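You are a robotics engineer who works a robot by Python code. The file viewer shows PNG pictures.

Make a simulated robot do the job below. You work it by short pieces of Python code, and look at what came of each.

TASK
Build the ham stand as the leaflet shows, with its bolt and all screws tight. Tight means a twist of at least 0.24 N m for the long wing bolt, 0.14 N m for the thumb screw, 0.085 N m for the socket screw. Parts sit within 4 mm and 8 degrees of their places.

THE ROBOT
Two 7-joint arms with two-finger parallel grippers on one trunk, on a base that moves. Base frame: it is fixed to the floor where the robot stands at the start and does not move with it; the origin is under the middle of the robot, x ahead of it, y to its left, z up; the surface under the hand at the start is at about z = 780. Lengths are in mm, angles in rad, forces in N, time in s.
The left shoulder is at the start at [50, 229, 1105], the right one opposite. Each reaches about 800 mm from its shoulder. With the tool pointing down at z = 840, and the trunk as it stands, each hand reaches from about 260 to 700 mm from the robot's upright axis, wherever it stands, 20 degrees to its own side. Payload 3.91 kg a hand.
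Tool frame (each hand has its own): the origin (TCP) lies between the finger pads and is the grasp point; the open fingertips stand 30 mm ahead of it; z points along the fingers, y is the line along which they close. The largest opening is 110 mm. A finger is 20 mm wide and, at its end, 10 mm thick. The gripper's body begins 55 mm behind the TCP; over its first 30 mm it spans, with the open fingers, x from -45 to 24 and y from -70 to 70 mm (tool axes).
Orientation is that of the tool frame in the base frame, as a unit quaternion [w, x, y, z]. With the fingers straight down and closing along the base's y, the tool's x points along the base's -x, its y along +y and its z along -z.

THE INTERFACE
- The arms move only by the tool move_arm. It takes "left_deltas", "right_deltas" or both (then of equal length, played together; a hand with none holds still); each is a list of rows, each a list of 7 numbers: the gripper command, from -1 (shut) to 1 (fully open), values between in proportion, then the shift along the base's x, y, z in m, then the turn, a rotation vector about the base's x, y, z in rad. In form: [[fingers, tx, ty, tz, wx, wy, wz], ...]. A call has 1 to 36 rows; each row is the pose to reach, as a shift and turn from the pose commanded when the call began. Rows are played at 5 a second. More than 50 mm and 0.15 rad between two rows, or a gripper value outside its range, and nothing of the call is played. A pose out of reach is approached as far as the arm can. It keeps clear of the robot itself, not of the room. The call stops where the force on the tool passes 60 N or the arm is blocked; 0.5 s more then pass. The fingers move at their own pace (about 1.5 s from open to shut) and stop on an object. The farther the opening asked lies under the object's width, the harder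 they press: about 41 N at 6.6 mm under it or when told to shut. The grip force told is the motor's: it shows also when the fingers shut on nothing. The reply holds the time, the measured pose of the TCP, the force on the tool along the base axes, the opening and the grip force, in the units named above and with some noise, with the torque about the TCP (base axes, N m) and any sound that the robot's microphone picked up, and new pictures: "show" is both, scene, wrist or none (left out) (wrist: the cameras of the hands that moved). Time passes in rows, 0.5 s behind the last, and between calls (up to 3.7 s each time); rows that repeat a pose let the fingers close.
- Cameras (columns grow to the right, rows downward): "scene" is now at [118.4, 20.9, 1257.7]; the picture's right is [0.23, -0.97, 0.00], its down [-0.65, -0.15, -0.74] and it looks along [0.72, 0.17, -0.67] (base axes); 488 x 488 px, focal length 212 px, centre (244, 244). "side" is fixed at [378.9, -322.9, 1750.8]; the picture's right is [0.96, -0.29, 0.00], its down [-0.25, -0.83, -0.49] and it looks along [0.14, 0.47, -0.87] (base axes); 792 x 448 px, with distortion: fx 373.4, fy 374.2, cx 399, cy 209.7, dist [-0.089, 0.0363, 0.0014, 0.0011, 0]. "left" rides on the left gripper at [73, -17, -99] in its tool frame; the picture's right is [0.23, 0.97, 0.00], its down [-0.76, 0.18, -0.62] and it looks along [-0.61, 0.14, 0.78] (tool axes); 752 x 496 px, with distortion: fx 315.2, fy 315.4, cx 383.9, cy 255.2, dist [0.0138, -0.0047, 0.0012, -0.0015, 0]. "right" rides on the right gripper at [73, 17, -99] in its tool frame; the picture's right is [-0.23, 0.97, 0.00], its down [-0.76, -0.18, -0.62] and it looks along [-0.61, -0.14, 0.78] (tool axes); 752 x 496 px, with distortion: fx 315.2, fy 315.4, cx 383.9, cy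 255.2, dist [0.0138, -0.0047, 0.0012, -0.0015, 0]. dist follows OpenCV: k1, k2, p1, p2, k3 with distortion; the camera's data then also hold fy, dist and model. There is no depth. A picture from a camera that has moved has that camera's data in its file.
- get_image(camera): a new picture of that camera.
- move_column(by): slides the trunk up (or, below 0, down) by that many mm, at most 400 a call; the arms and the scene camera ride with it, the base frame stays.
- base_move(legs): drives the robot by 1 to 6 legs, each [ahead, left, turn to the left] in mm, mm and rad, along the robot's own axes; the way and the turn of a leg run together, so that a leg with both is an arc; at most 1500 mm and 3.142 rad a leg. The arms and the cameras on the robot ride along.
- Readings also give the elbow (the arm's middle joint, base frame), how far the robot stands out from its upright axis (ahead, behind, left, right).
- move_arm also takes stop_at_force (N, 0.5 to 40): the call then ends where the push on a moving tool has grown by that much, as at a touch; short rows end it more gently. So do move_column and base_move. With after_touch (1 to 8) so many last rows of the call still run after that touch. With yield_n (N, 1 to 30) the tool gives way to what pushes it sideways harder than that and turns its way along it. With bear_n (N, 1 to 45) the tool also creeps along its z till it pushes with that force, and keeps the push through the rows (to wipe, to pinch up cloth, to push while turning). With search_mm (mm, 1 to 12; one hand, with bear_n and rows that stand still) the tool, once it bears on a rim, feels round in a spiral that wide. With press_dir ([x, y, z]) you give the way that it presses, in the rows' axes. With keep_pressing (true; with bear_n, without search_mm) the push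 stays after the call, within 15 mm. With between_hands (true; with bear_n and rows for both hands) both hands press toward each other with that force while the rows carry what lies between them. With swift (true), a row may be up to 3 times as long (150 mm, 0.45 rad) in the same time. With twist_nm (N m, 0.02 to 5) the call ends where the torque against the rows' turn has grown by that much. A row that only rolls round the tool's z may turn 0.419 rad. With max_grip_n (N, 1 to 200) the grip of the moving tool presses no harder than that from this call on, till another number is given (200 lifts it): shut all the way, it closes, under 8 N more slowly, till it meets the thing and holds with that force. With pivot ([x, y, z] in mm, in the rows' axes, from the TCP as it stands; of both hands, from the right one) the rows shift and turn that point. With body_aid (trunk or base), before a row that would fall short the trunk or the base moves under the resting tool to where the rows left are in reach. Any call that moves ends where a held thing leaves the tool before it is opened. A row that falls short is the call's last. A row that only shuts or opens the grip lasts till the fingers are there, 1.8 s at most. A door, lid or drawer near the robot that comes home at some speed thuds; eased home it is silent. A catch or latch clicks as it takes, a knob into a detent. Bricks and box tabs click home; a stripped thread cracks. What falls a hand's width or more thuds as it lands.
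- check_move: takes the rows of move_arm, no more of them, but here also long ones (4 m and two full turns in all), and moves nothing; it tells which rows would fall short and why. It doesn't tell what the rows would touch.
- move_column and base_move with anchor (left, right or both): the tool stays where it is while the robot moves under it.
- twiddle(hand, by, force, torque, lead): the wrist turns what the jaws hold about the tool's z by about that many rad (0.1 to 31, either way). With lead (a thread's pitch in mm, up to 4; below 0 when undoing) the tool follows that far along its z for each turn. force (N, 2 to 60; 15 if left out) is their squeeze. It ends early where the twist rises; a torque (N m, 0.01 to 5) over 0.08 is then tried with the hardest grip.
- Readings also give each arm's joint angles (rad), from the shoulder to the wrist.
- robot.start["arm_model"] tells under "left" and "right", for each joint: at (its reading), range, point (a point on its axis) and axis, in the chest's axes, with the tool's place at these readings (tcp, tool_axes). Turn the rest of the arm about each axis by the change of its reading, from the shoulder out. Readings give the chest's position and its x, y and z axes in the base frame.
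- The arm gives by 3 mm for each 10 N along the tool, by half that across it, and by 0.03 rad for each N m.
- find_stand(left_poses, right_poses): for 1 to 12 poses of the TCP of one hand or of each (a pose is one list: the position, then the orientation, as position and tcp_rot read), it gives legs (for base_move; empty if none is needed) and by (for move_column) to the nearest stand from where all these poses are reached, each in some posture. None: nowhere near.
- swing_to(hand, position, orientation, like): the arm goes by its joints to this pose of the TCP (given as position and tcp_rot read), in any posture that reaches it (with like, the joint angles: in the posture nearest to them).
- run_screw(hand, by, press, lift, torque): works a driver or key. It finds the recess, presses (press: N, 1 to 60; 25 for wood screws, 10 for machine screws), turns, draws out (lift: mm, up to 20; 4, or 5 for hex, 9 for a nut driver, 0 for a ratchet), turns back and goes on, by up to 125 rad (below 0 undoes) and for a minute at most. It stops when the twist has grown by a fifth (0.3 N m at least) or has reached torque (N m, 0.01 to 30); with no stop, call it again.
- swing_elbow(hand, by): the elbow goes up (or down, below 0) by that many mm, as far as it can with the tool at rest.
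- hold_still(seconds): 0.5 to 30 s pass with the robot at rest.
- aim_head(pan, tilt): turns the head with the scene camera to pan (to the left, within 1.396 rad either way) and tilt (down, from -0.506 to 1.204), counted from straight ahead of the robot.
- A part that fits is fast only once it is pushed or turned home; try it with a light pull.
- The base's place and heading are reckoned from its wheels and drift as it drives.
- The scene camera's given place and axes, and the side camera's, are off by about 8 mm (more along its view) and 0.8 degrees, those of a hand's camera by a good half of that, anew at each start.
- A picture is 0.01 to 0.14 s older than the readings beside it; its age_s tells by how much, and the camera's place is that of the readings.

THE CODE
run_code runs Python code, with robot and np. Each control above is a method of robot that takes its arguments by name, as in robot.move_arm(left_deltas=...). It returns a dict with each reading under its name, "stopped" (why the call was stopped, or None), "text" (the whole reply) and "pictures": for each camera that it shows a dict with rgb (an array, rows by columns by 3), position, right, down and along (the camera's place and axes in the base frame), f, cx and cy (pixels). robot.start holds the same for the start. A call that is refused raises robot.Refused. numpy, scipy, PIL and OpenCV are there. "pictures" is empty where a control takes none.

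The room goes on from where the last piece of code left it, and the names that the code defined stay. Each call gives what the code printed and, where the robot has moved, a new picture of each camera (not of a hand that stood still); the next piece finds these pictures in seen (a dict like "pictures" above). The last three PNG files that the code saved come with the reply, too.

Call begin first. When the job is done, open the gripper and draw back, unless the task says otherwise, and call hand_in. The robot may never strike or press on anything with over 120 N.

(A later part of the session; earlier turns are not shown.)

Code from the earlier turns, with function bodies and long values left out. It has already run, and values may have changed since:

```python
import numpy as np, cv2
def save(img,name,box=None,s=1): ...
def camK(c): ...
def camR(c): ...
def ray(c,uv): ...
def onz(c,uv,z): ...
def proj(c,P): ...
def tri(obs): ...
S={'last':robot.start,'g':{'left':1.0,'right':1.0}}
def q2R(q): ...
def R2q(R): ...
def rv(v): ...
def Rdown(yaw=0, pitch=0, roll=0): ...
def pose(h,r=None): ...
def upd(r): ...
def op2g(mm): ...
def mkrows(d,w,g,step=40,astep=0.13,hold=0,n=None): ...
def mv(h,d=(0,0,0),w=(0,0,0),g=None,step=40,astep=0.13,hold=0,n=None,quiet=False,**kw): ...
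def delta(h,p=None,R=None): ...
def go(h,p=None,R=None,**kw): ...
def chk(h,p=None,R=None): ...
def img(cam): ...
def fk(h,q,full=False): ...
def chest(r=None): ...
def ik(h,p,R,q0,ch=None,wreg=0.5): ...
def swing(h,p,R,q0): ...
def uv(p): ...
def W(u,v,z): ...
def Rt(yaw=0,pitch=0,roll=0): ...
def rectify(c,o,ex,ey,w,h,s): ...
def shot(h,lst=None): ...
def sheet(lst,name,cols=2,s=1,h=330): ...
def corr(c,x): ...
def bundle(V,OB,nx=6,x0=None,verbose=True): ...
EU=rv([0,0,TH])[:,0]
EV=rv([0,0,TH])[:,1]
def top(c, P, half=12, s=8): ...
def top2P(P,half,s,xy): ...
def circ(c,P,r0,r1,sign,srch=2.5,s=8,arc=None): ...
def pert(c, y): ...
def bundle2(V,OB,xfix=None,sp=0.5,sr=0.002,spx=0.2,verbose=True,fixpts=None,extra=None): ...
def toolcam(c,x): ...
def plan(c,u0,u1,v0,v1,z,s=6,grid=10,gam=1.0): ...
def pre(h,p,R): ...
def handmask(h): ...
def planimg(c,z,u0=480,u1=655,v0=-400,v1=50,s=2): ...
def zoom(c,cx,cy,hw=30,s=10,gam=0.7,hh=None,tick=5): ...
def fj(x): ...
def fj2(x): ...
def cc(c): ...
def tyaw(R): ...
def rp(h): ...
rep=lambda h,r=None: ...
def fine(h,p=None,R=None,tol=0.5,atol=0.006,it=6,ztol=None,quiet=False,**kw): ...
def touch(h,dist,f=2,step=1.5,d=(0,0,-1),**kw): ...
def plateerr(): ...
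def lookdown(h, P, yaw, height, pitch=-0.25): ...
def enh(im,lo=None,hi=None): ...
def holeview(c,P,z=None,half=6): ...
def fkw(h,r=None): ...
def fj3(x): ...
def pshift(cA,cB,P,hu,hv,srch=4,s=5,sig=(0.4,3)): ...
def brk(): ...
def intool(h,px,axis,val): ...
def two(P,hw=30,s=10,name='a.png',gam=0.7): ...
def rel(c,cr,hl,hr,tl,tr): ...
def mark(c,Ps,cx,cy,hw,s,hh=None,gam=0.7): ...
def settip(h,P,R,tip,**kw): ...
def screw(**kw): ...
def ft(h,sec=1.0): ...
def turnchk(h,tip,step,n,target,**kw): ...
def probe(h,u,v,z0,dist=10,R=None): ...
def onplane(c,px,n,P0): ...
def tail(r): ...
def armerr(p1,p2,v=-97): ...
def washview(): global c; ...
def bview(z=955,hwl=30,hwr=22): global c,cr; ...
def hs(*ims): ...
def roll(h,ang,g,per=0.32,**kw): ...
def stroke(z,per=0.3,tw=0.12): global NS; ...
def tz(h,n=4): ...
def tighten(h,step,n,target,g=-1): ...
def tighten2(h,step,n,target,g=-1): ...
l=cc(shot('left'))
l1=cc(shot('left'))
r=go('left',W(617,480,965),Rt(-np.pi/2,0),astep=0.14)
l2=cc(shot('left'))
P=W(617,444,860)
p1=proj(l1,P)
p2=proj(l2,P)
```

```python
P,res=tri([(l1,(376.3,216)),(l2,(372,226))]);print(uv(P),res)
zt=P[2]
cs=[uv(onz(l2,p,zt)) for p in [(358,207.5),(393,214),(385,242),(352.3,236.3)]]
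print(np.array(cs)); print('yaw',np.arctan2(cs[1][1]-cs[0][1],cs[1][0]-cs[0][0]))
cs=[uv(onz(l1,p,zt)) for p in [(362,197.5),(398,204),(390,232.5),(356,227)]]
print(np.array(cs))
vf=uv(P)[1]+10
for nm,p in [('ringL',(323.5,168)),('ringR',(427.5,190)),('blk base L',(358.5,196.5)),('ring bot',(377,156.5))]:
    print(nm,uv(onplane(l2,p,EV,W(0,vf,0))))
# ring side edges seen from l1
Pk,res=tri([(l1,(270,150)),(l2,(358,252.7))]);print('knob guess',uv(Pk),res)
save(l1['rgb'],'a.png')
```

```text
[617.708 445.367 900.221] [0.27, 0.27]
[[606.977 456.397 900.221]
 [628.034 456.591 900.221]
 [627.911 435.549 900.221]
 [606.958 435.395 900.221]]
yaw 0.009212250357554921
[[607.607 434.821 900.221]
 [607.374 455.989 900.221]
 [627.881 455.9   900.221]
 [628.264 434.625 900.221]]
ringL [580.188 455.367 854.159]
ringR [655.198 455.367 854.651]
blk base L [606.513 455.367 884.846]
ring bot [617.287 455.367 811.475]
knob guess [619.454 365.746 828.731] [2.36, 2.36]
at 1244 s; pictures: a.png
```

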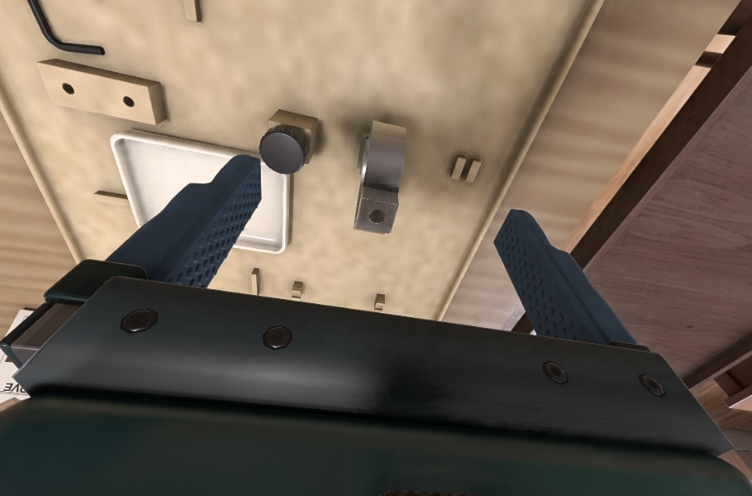

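```python
Rg=Rt(0.007,0)
r=go('left',W(617.6,445.7,950),Rg,g=op2g(42),astep=0.14)
r=go('left',W(617.6,445.7,908),Rg,stop_at_force=5)
r=fine('left',W(617.6,445.7,908),Rg,tol=0.8,it=3)
l=cc(shot('left'))
save(zoom(l,388,205,hw=90,s=5,gam=0.8),'a.png')
```

```text
left t 1246.9 uvz [618.76 447.08 950.  ] zaxis [-0.003  0.006 -1.   ] yaw 0.004 F [-0.7 -0.8 -0.6] T [-0.02  0.01  0.03] op 42.0 gf 0.0 stop: None 
left t 1249.0 uvz [617.79 444.83 907.1 ] zaxis [-0.002 -0.004 -1.   ] yaw 0.002 F [0.7 0.3 0.2] T [ 0.02 -0.01  0.01] op 42.0 gf 0.1 stop: None 
left t 1250.6 uvz [618.77 446.16 908.2 ] zaxis [-0.001  0.006 -1.   ] yaw 0.010 F [0.2 0.5 0. ] T [-0.01 -0.01 -0.01] op 42.0 gf 0.0 stop: None
at 1251 s; pictures: scene, left, side, a.png
```

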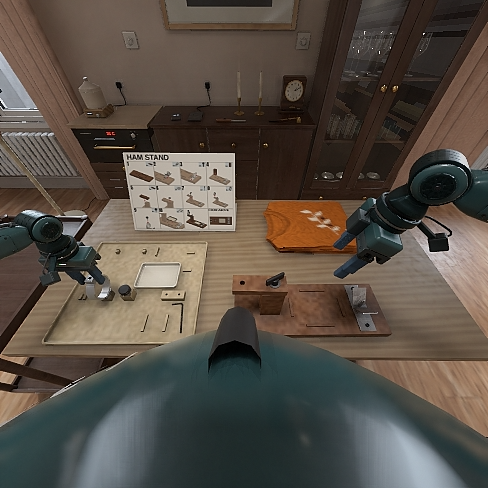

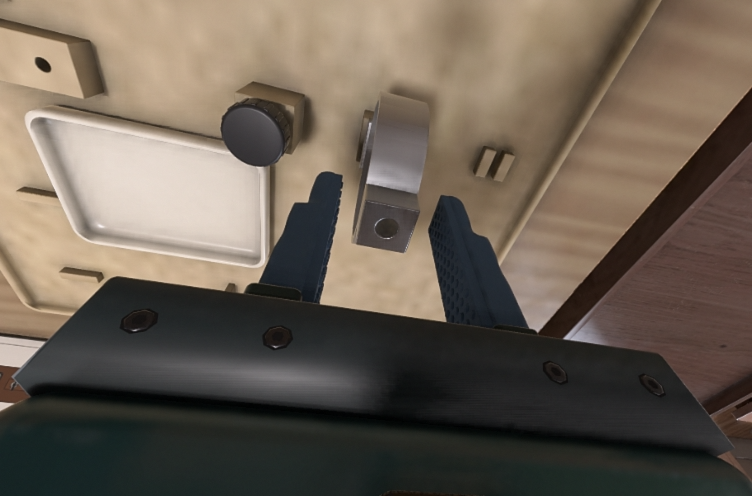

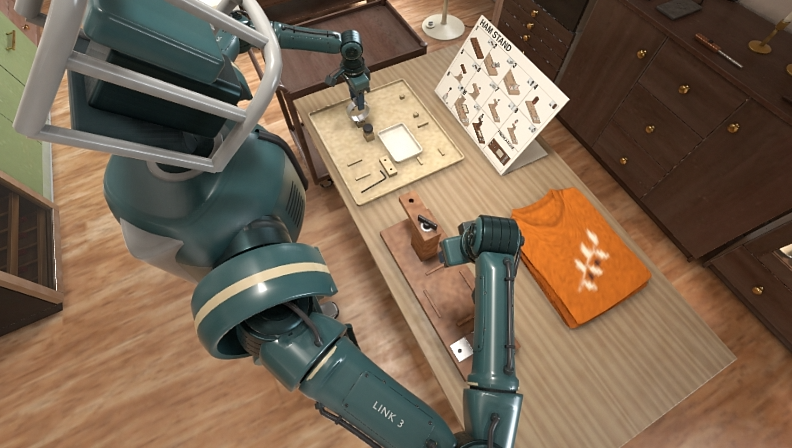

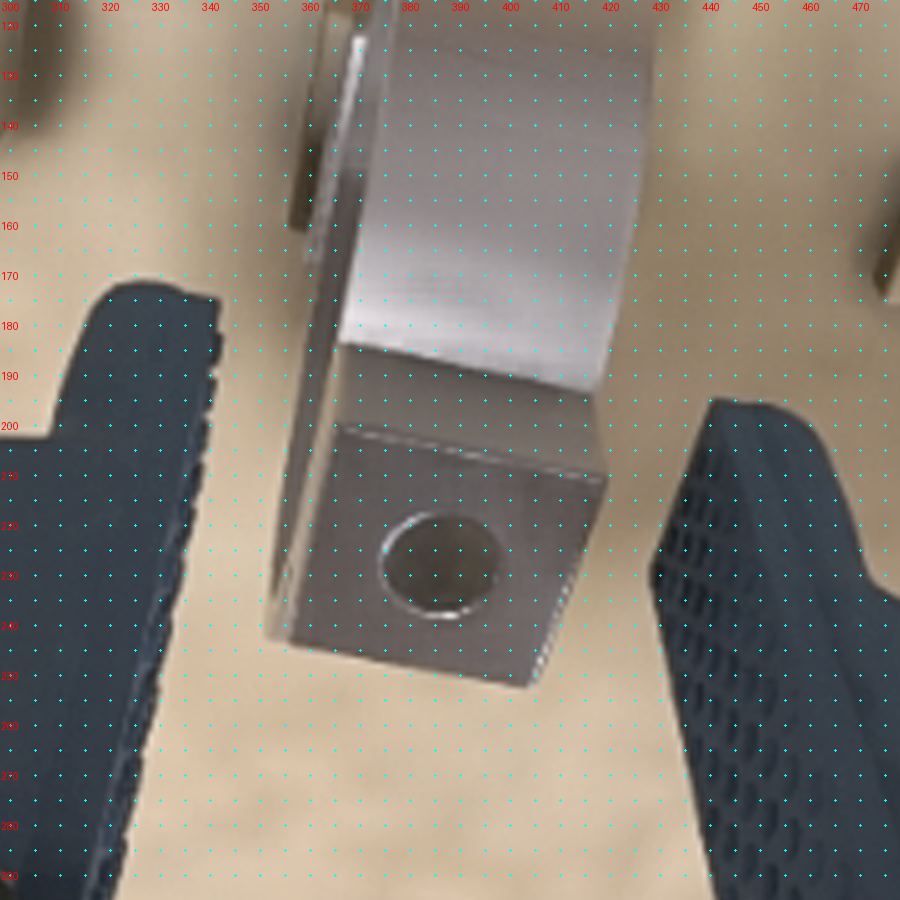

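```python
print(intool('left',(386.3,228),2,8))
r=mv('left',g=-1,hold=7)
r=mv('left',d=(0,0,36),step=2,stop_at_force=10)
l=cc(shot('left'))
save(zoom(l,388,175,hw=90,s=5,gam=0.8),'a.png')
```

```text
[ 2.847 -1.628  8.   ]
left t 1253.2 uvz [618.64 445.99 908.1 ] zaxis [-0.001  0.006 -1.   ] yaw 0.010 F [-0.7 -1.   0.3] T [-0.07 -0.03 -0.02] op 21.9 gf 41.1 stop: None 
left t 1257.1 uvz [618.97 447.14 943.5 ] zaxis [-0.003  0.006 -1.   ] yaw 0.010 F [ 0.5 -0.3 -2.2] T [ 0.02 -0.02  0.03] op 21.9 gf 40.6 stop: None
at 1258 s; pictures: scene, left, side, a.png
```

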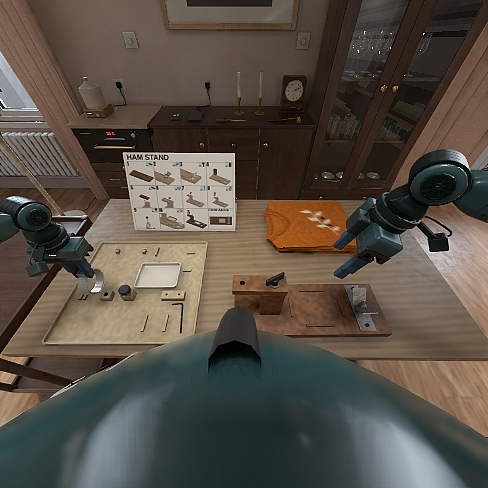

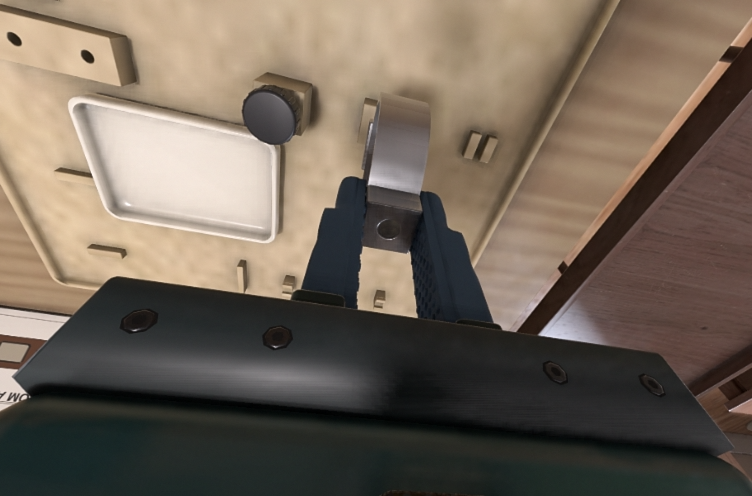

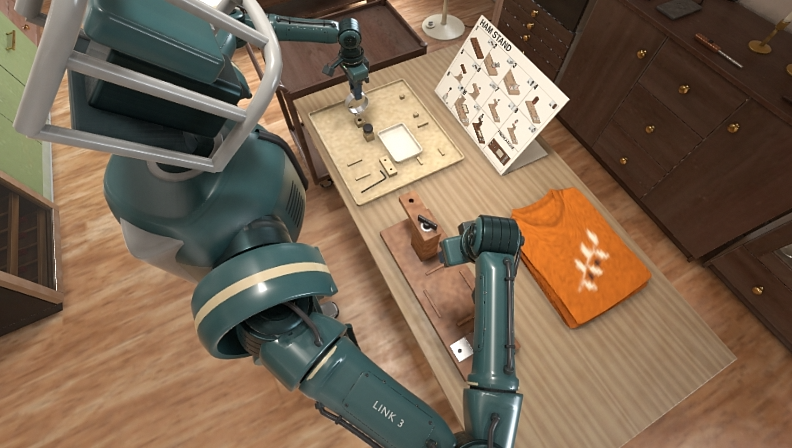

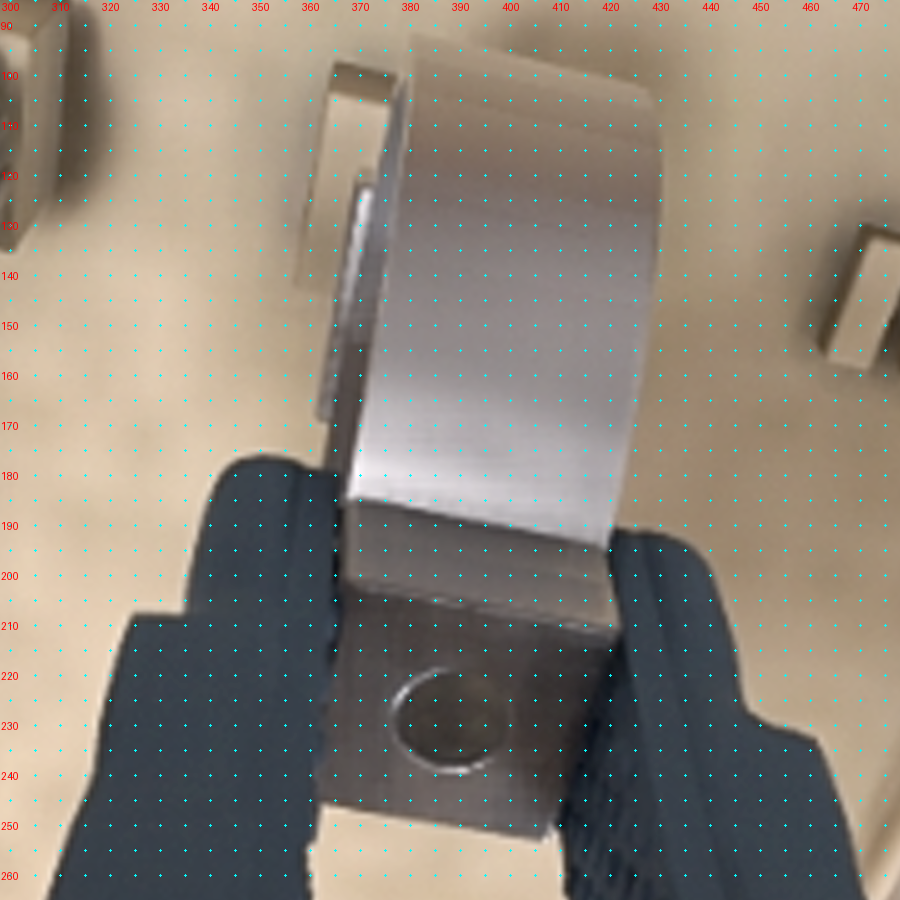

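```python
r=go('left',W(615,420,1100),Rg,step=30)
Rg=Rt(-0.015,0)
r=go('left',W(567.5,13.3,1102),Rg,step=30)
print(r['left_joint angles'])
r=go('right',W(586,-135,1025),Rt(np.pi/2,0.42),g=1,step=25)
c=cc(shot('left')); cr=cc(shot('right'))
pR=proj(cr,W(567.5,13.3,970))
save(zoom(cr,round(pR[0]),round(pR[1]),hw=55,s=8,gam=0.7),'b.png')
```

```text
left t 1259.3 uvz [ 612.23  417.9  1103.6 ] zaxis [-0.003 -0.006 -1.   ] yaw 0.002 F [ 0.3 -0.1 -1.5] T [0.   0.   0.01] op 21.9 gf 40.4 stop: None 
left t 1262.6 uvz [ 570.01   12.81 1100.4 ] zaxis [ 0.008  0.003 -1.   ] yaw -0.014 F [-0.  -0.5 -2. ] T [-0.01  0.02 -0.01] op 21.9 gf 40.8 stop: None 
[1.484, 0.272, -1.408, 1.803, 1.511, -1.728, 1.518]
right t 1263.8 uvz [ 587.38 -132.54 1026.1 ] zaxis [ 0.001  0.407 -0.913] yaw 1.569 F [ 0.6 -0.7  0. ] T [ 0.03 -0.03  0.01] op 110.0 gf 0.1 stop: None
at 1265 s; pictures: scene, right, left, side, b.png
```

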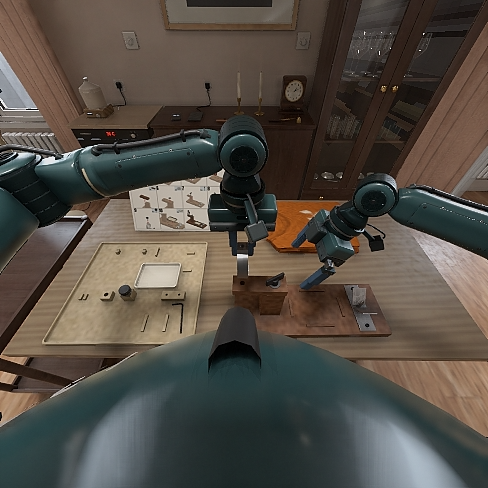

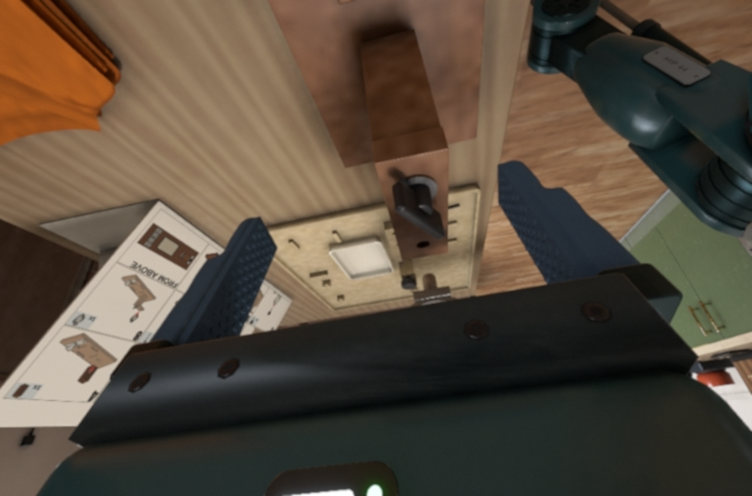

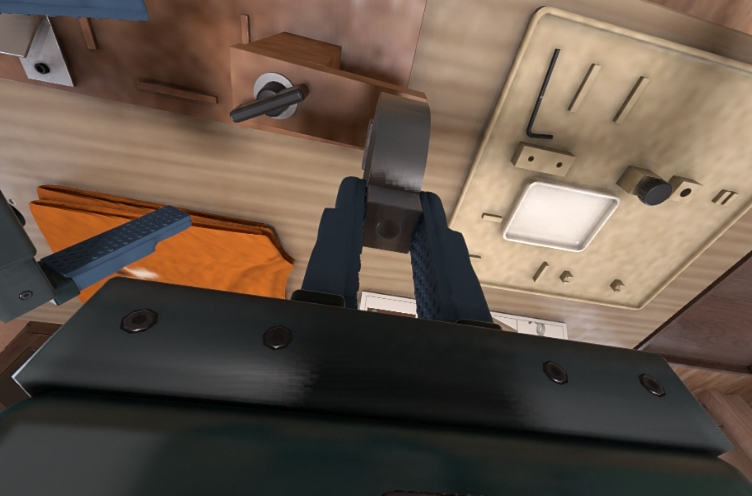

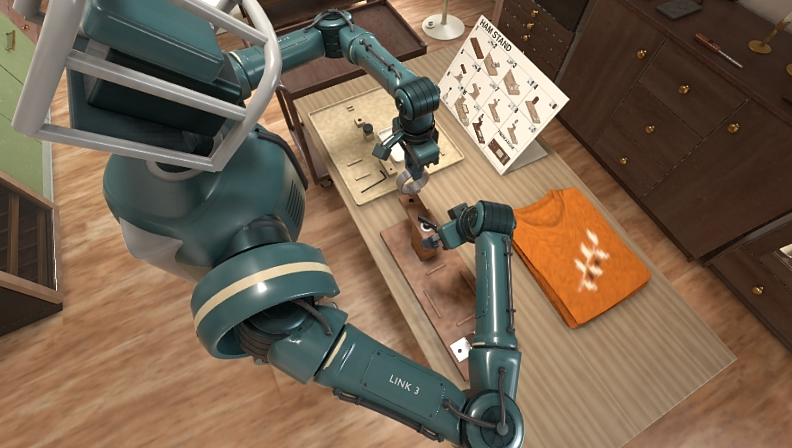

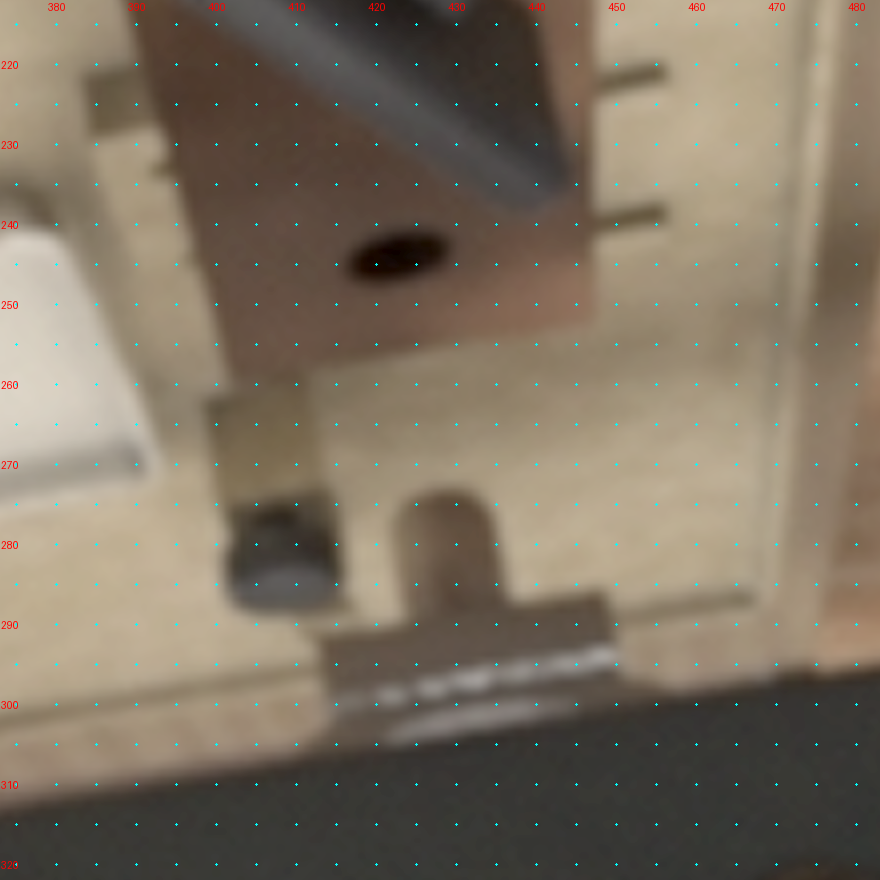

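```python
H=uv(onplane(cr,(422.7,243.9),EV,W(0,13.3,0)));T=uv(onplane(cr,(428.2,275.2),EV,W(0,13.3,0)))
print(H,T,T-H)
d=H-T
r=mv('left',d=EU*d[0]*0.9+np.array([0,0,d[2]+5]),step=10)
c=cc(shot('left')); cr=cc(shot('right'))
save(zoom(cr,424,255,hw=30,s=14,gam=0.7),'b.png')
save(plan(c,530,610,-95,50,948,s=7,gam=0.8),'a.png')
```

```text
[568.906  13.3   946.257] [569.03   13.3   978.007] [ 0.124 -0.    31.75 ]
left t 1265.8 uvz [ 569.69   12.77 1072.7 ] zaxis [ 0.008  0.003 -1.   ] yaw -0.014 F [ 0.2  0.5 -1.9] T [ 0.01 -0.01  0.04] op 21.9 gf 41.2 stop: None
at 1267 s; pictures: scene, left, side, b.png, a.png
```

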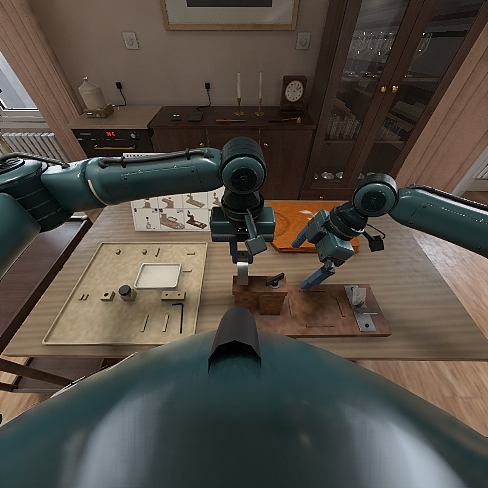

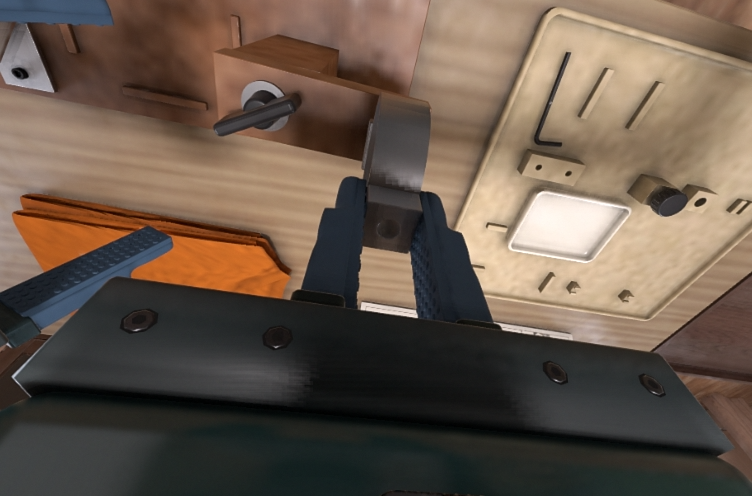

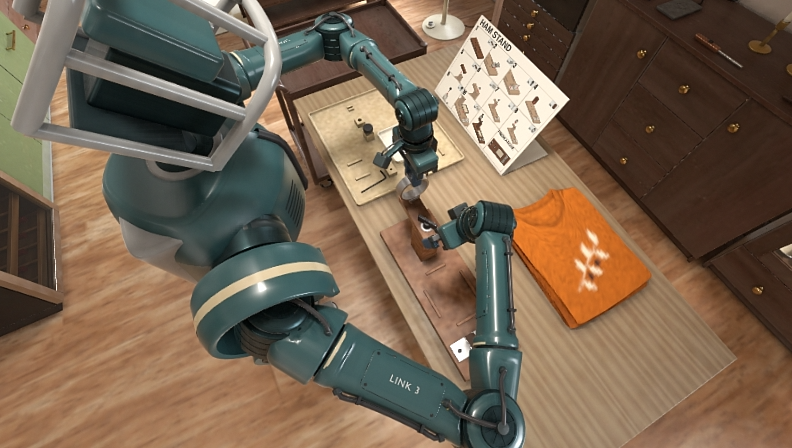

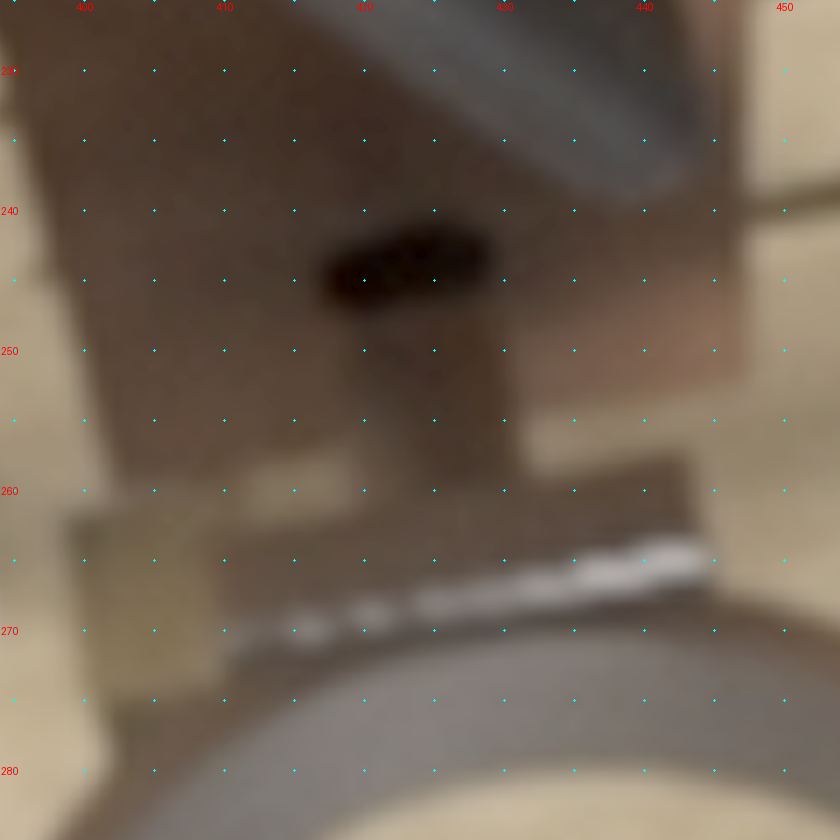

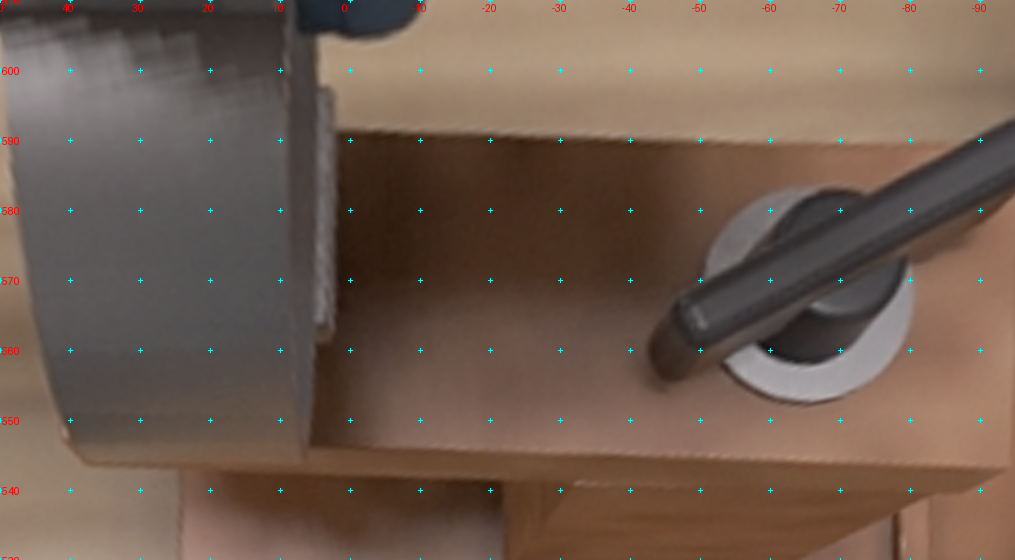

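```python
r=touch('left',26,f=3,step=1.5)
cr=cc(shot('right'))
save(zoom(cr,424,250,hw=30,s=14,gam=0.7),'b.png')
```

```text
left t 1270.7 uvz [ 570.09   13.71 1050.3 ] zaxis [ 0.002  0.004 -1.   ] yaw -0.014 F [ 2.9 -0.8 -1.5] T [ 0.03  0.19 -0.01] op 21.9 gf 40.8 stop: stopped in row 17 (left hand): the force on the tool changed by as much as was asked; the commanded pose now lies on the row's line, as far along as the tool got
at 1271 s; pictures: scene, left, side, b.png
```

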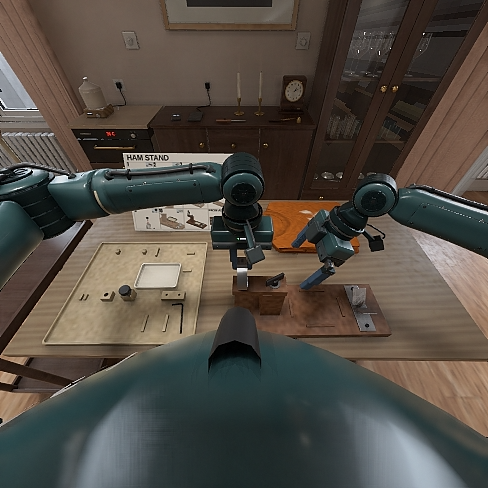

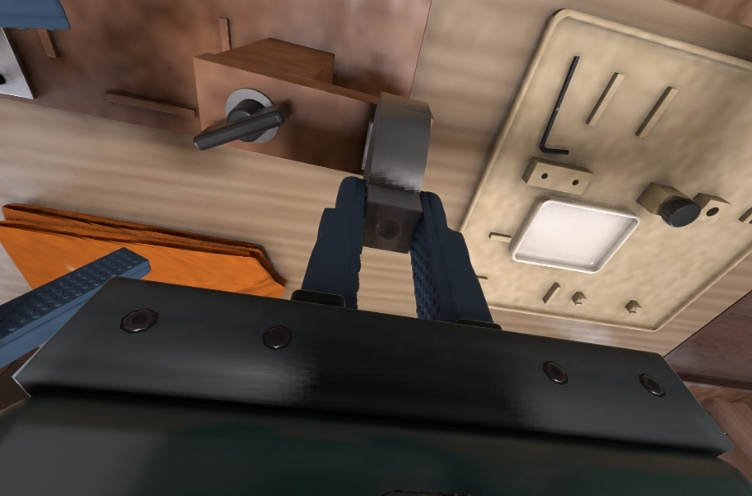

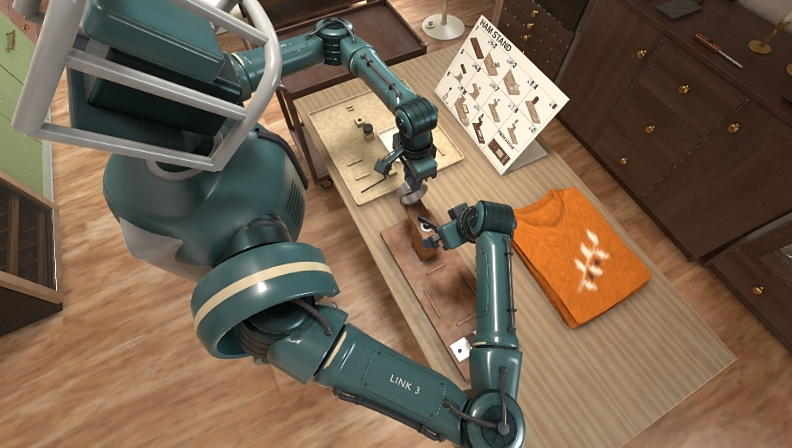

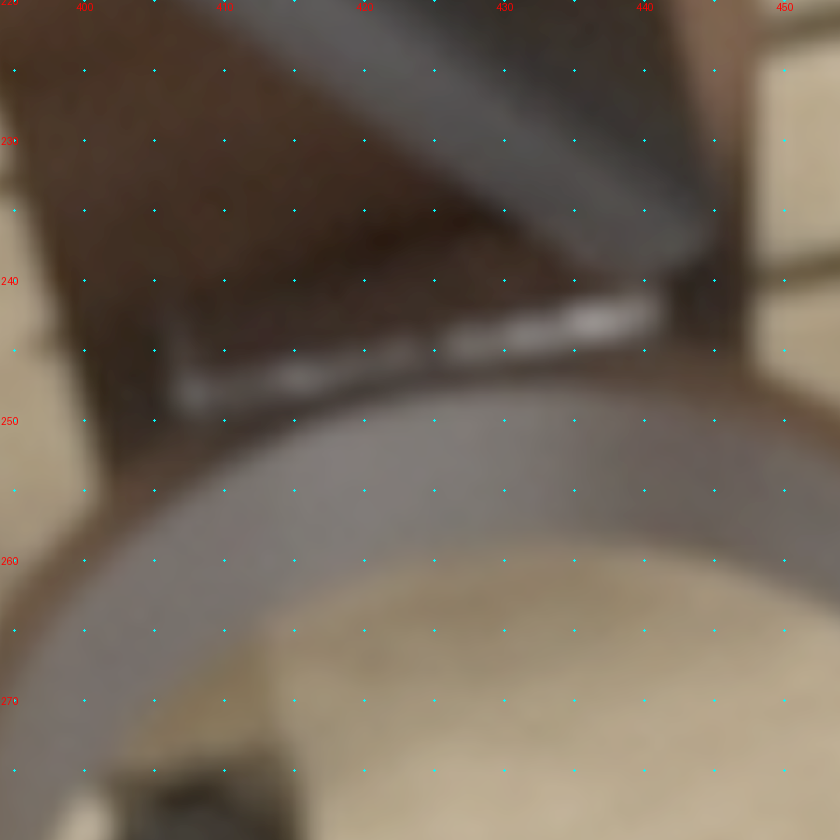

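```python
r=mv('left',hold=6,bear_n=18)
tail(r)
r=mv('left',hold=3,bear_n=1)
print(tz('left',2)[0])
r=roll('left',0.04,-1,per=0.02)
r=roll('left',-0.04,-1,per=0.02)
cr=cc(shot('right'))
save(zoom(cr,424,250,hw=30,s=14,gam=0.6),'b.png')
```

```text
left t 1272.9 uvz [ 569.89   13.75 1050.2 ] zaxis [ 0.004  0.004 -1.   ] yaw -0.014 F [ 1.9  2.8 17.3] T [ 0.11  0.29 -0.02] op 21.9 gf 42.0 stop: None 
head pan, tilt: [-0.002, 0.85]
left t 1273.9 uvz [ 569.87   13.66 1050.3 ] zaxis [ 0.006  0.003 -1.   ] yaw -0.014 F [ 2.8  1.5 -2.5] T [-0.01  0.09  0.01] op 21.9 gf 41.7 stop: None 
0.045
left t 1275.5 uvz [ 569.77   13.68 1050.3 ] zaxis [ 0.002  0.004 -1.   ] yaw -0.004 F [ 1.  -0.2 -2.2] T [-0.05 -0.03 -0.94] op 21.8 gf 41.5 stop: None 
left t 1276.2 uvz [ 569.58   13.72 1050.3 ] zaxis [ 0.004  0.004 -1.   ] yaw -0.004 F [ 2.5  1.3 -2.2] T [ 0.01 -0.02  0.1 ] op 21.6 gf 40.9 stop: None
at 1277 s; pictures: scene, side, b.png
```

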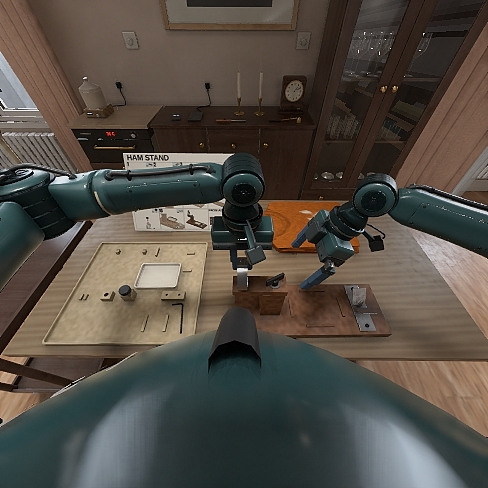

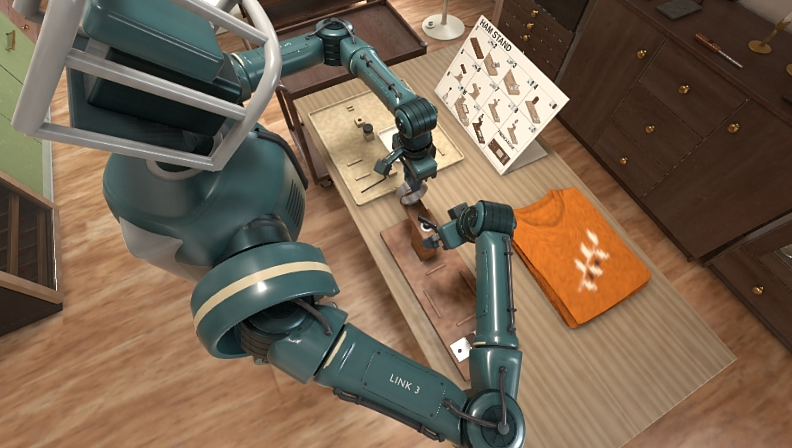

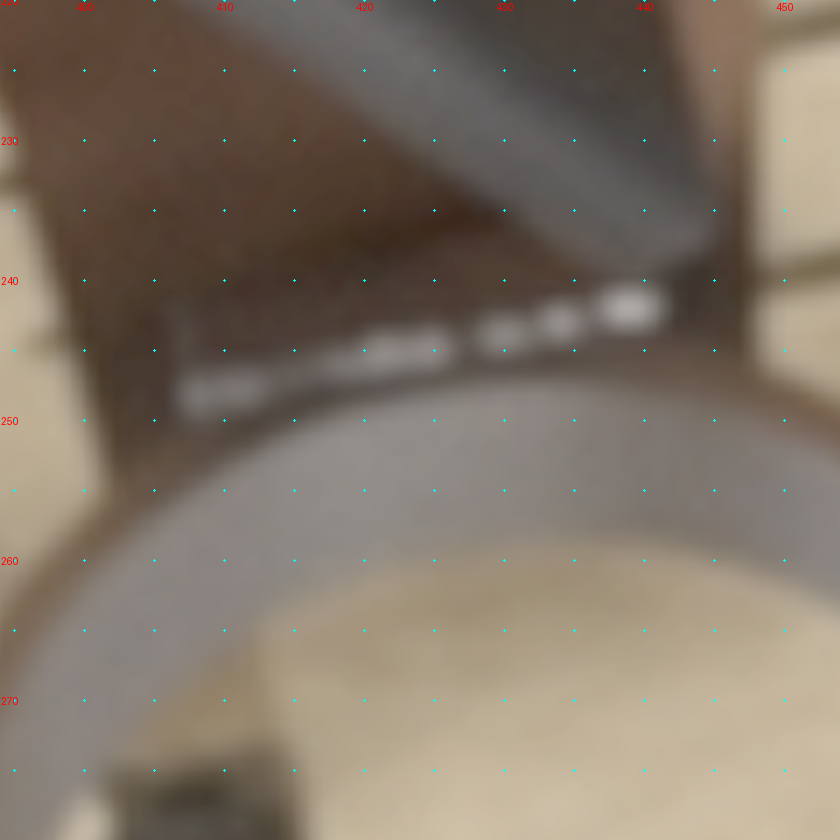

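```python
r=mv('left',g=op2g(45),hold=5)
r=mv('left',d=(0,0,50))
r=go('left',W(610,13,1110),Rt(0,0),g=1)
c=cc(shot('left'))
save(plan(c,520,620,-40,70,1042,s=8,gam=0.8),'a.png')
save(plan(c,480,660,-130,70,948,s=5,gam=0.8),'b.png')
```

```text
left t 1278.4 uvz [ 568.44   13.13 1050.3 ] zaxis [ 0.006  0.003 -1.   ] yaw -0.012 F [ 0.5 -0.1  0.3] T [ 0.   -0.04  0.03] op 44.8 gf 0.1 stop: None 
left t 1279.2 uvz [ 568.87   13.25 1101.1 ] zaxis [ 0.006  0.003 -1.   ] yaw -0.012 F [0.3 0.4 0. ] T [-0.04 -0.03  0.03] op 44.8 gf 0.0 stop: None 
left t 1280.1 uvz [ 609.67   14.16 1109.4 ] zaxis [-0.001 -0.006 -1.   ] yaw 0.000 F [-0.7 -0.4  0.1] T [-0.06 -0.02  0.  ] op 100.2 gf 1.6 stop: None
at 1281 s; pictures: scene, left, side, a.png, b.png
```

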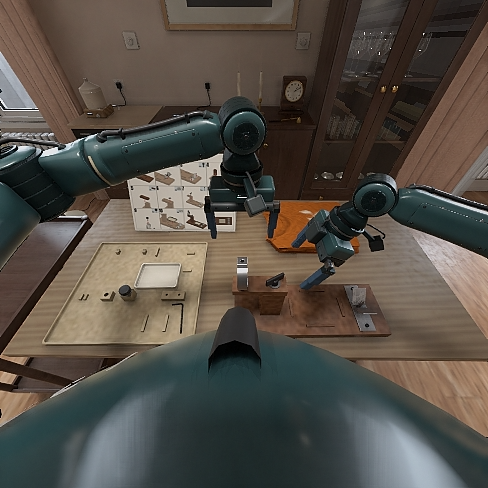

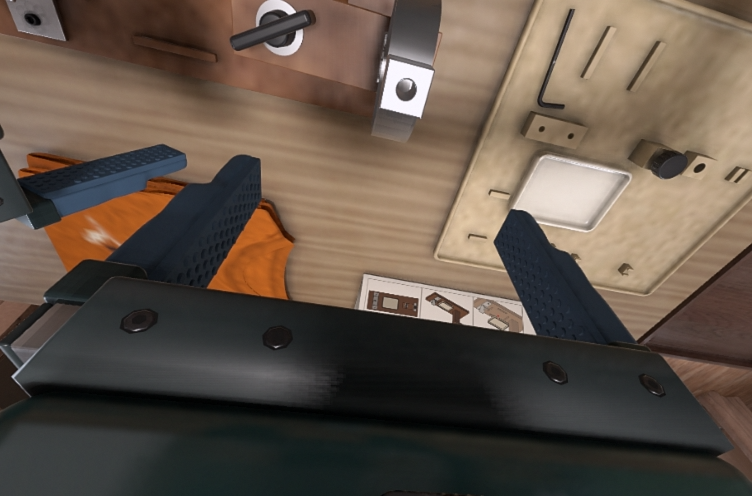

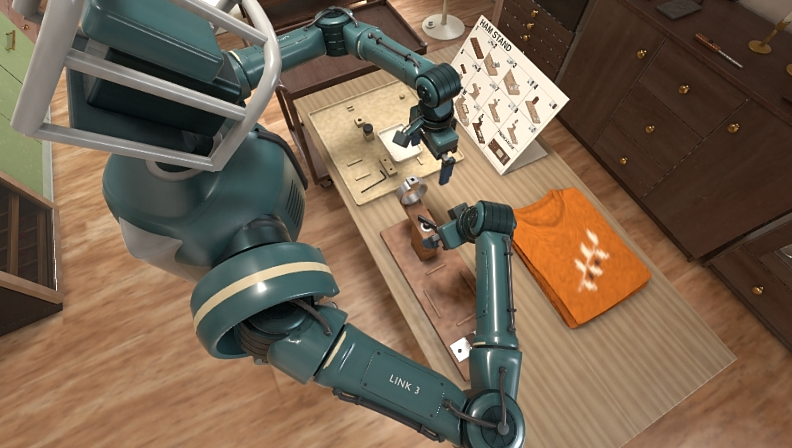

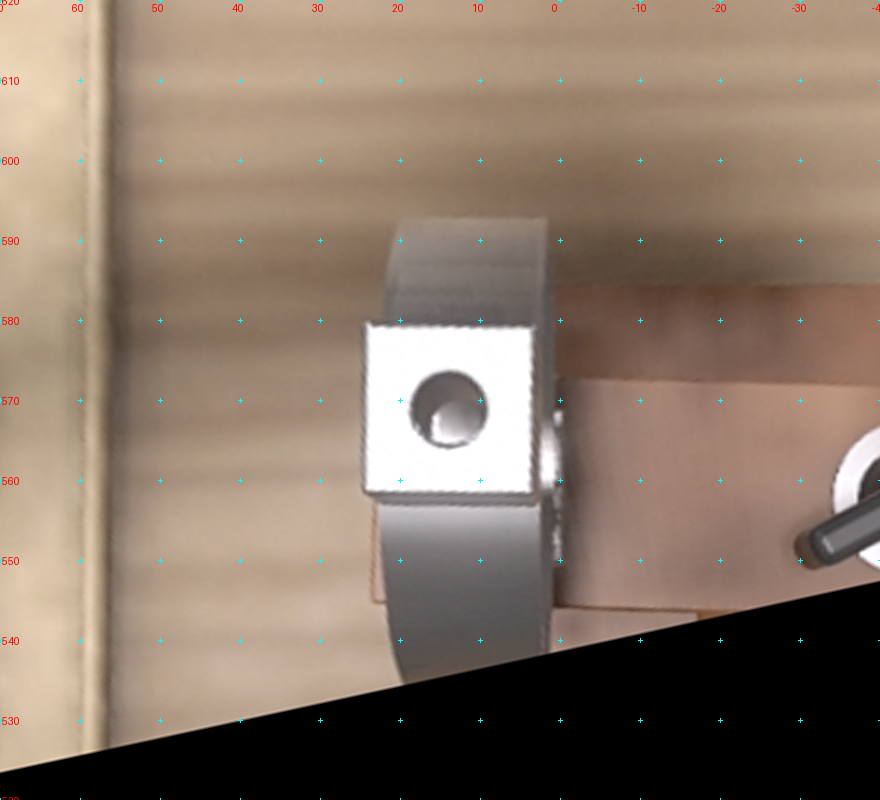

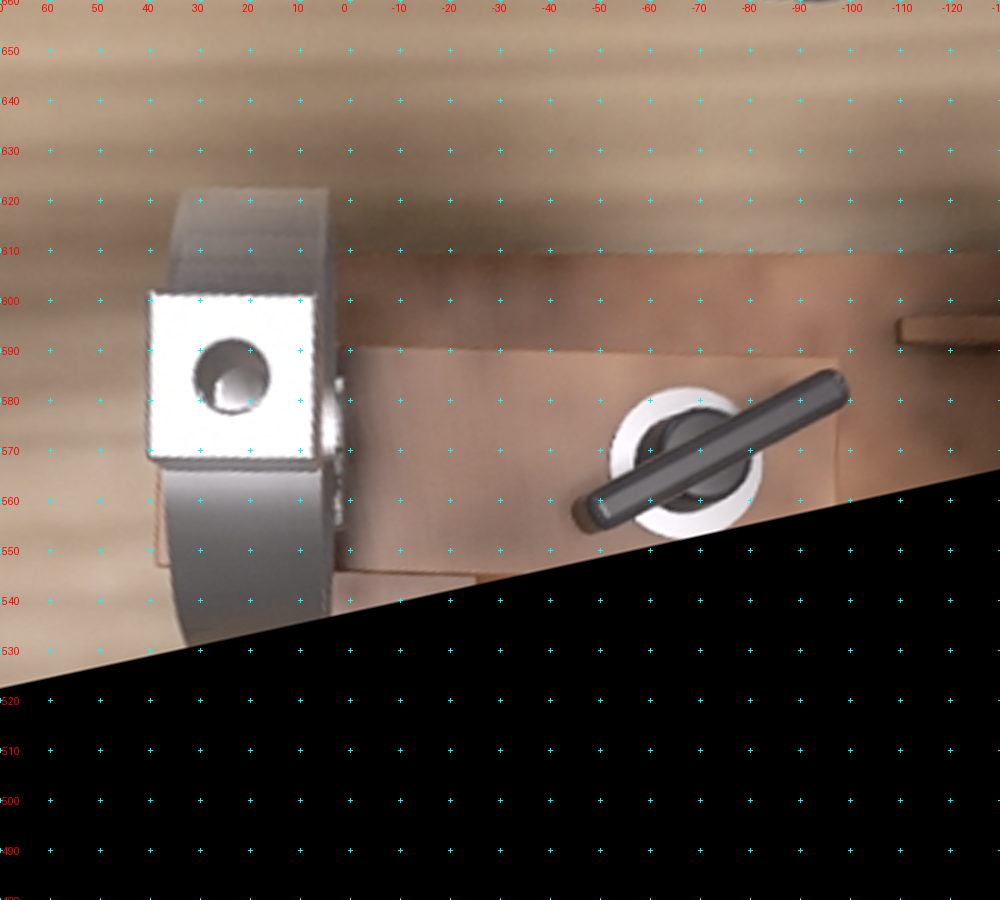

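```python
r=go('left',W(615,300,1090),Rt(0,0),g=op2g(55))
r=go('left',W(655,380,900),Rt(0,0))
l1=cc(shot('left'))
r=go('left',W(600,376,890),Rt(0,0))
l2=cc(shot('left'))
P=W(618,375,836)
p1=proj(l1,P);p2=proj(l2,P)
save(zoom(l1,round(p1[0]),round(p1[1]),hw=50,s=8,gam=0.7),'a.png')
save(zoom(l2,round(p2[0]),round(p2[1])-10,hw=50,s=8,gam=0.7),'b.png')
```

```text
left t 1282.8 uvz [ 616.02  299.18 1090.1 ] zaxis [ 0.002  0.004 -1.   ] yaw -0.004 F [-0.4 -0.4  0.6] T [ 0.04  0.03 -0.01] op 55.4 gf 0.2 stop: None 
left t 1284.5 uvz [653.66 378.69 899.2 ] zaxis [-0.004  0.004 -1.   ] yaw 0.004 F [-0.2  0.2  0.8] T [-0.01 -0.04  0.03] op 55.4 gf 0.0 stop: None 
left t 1285.7 uvz [601.79 378.49 890.6 ] zaxis [ 0.002 -0.004 -1.   ] yaw 0.004 F [0.  0.1 0. ] T [-0.    0.03  0.03] op 55.4 gf 0.1 stop: None
at 1286 s; pictures: scene, left, side, a.png, b.png
```

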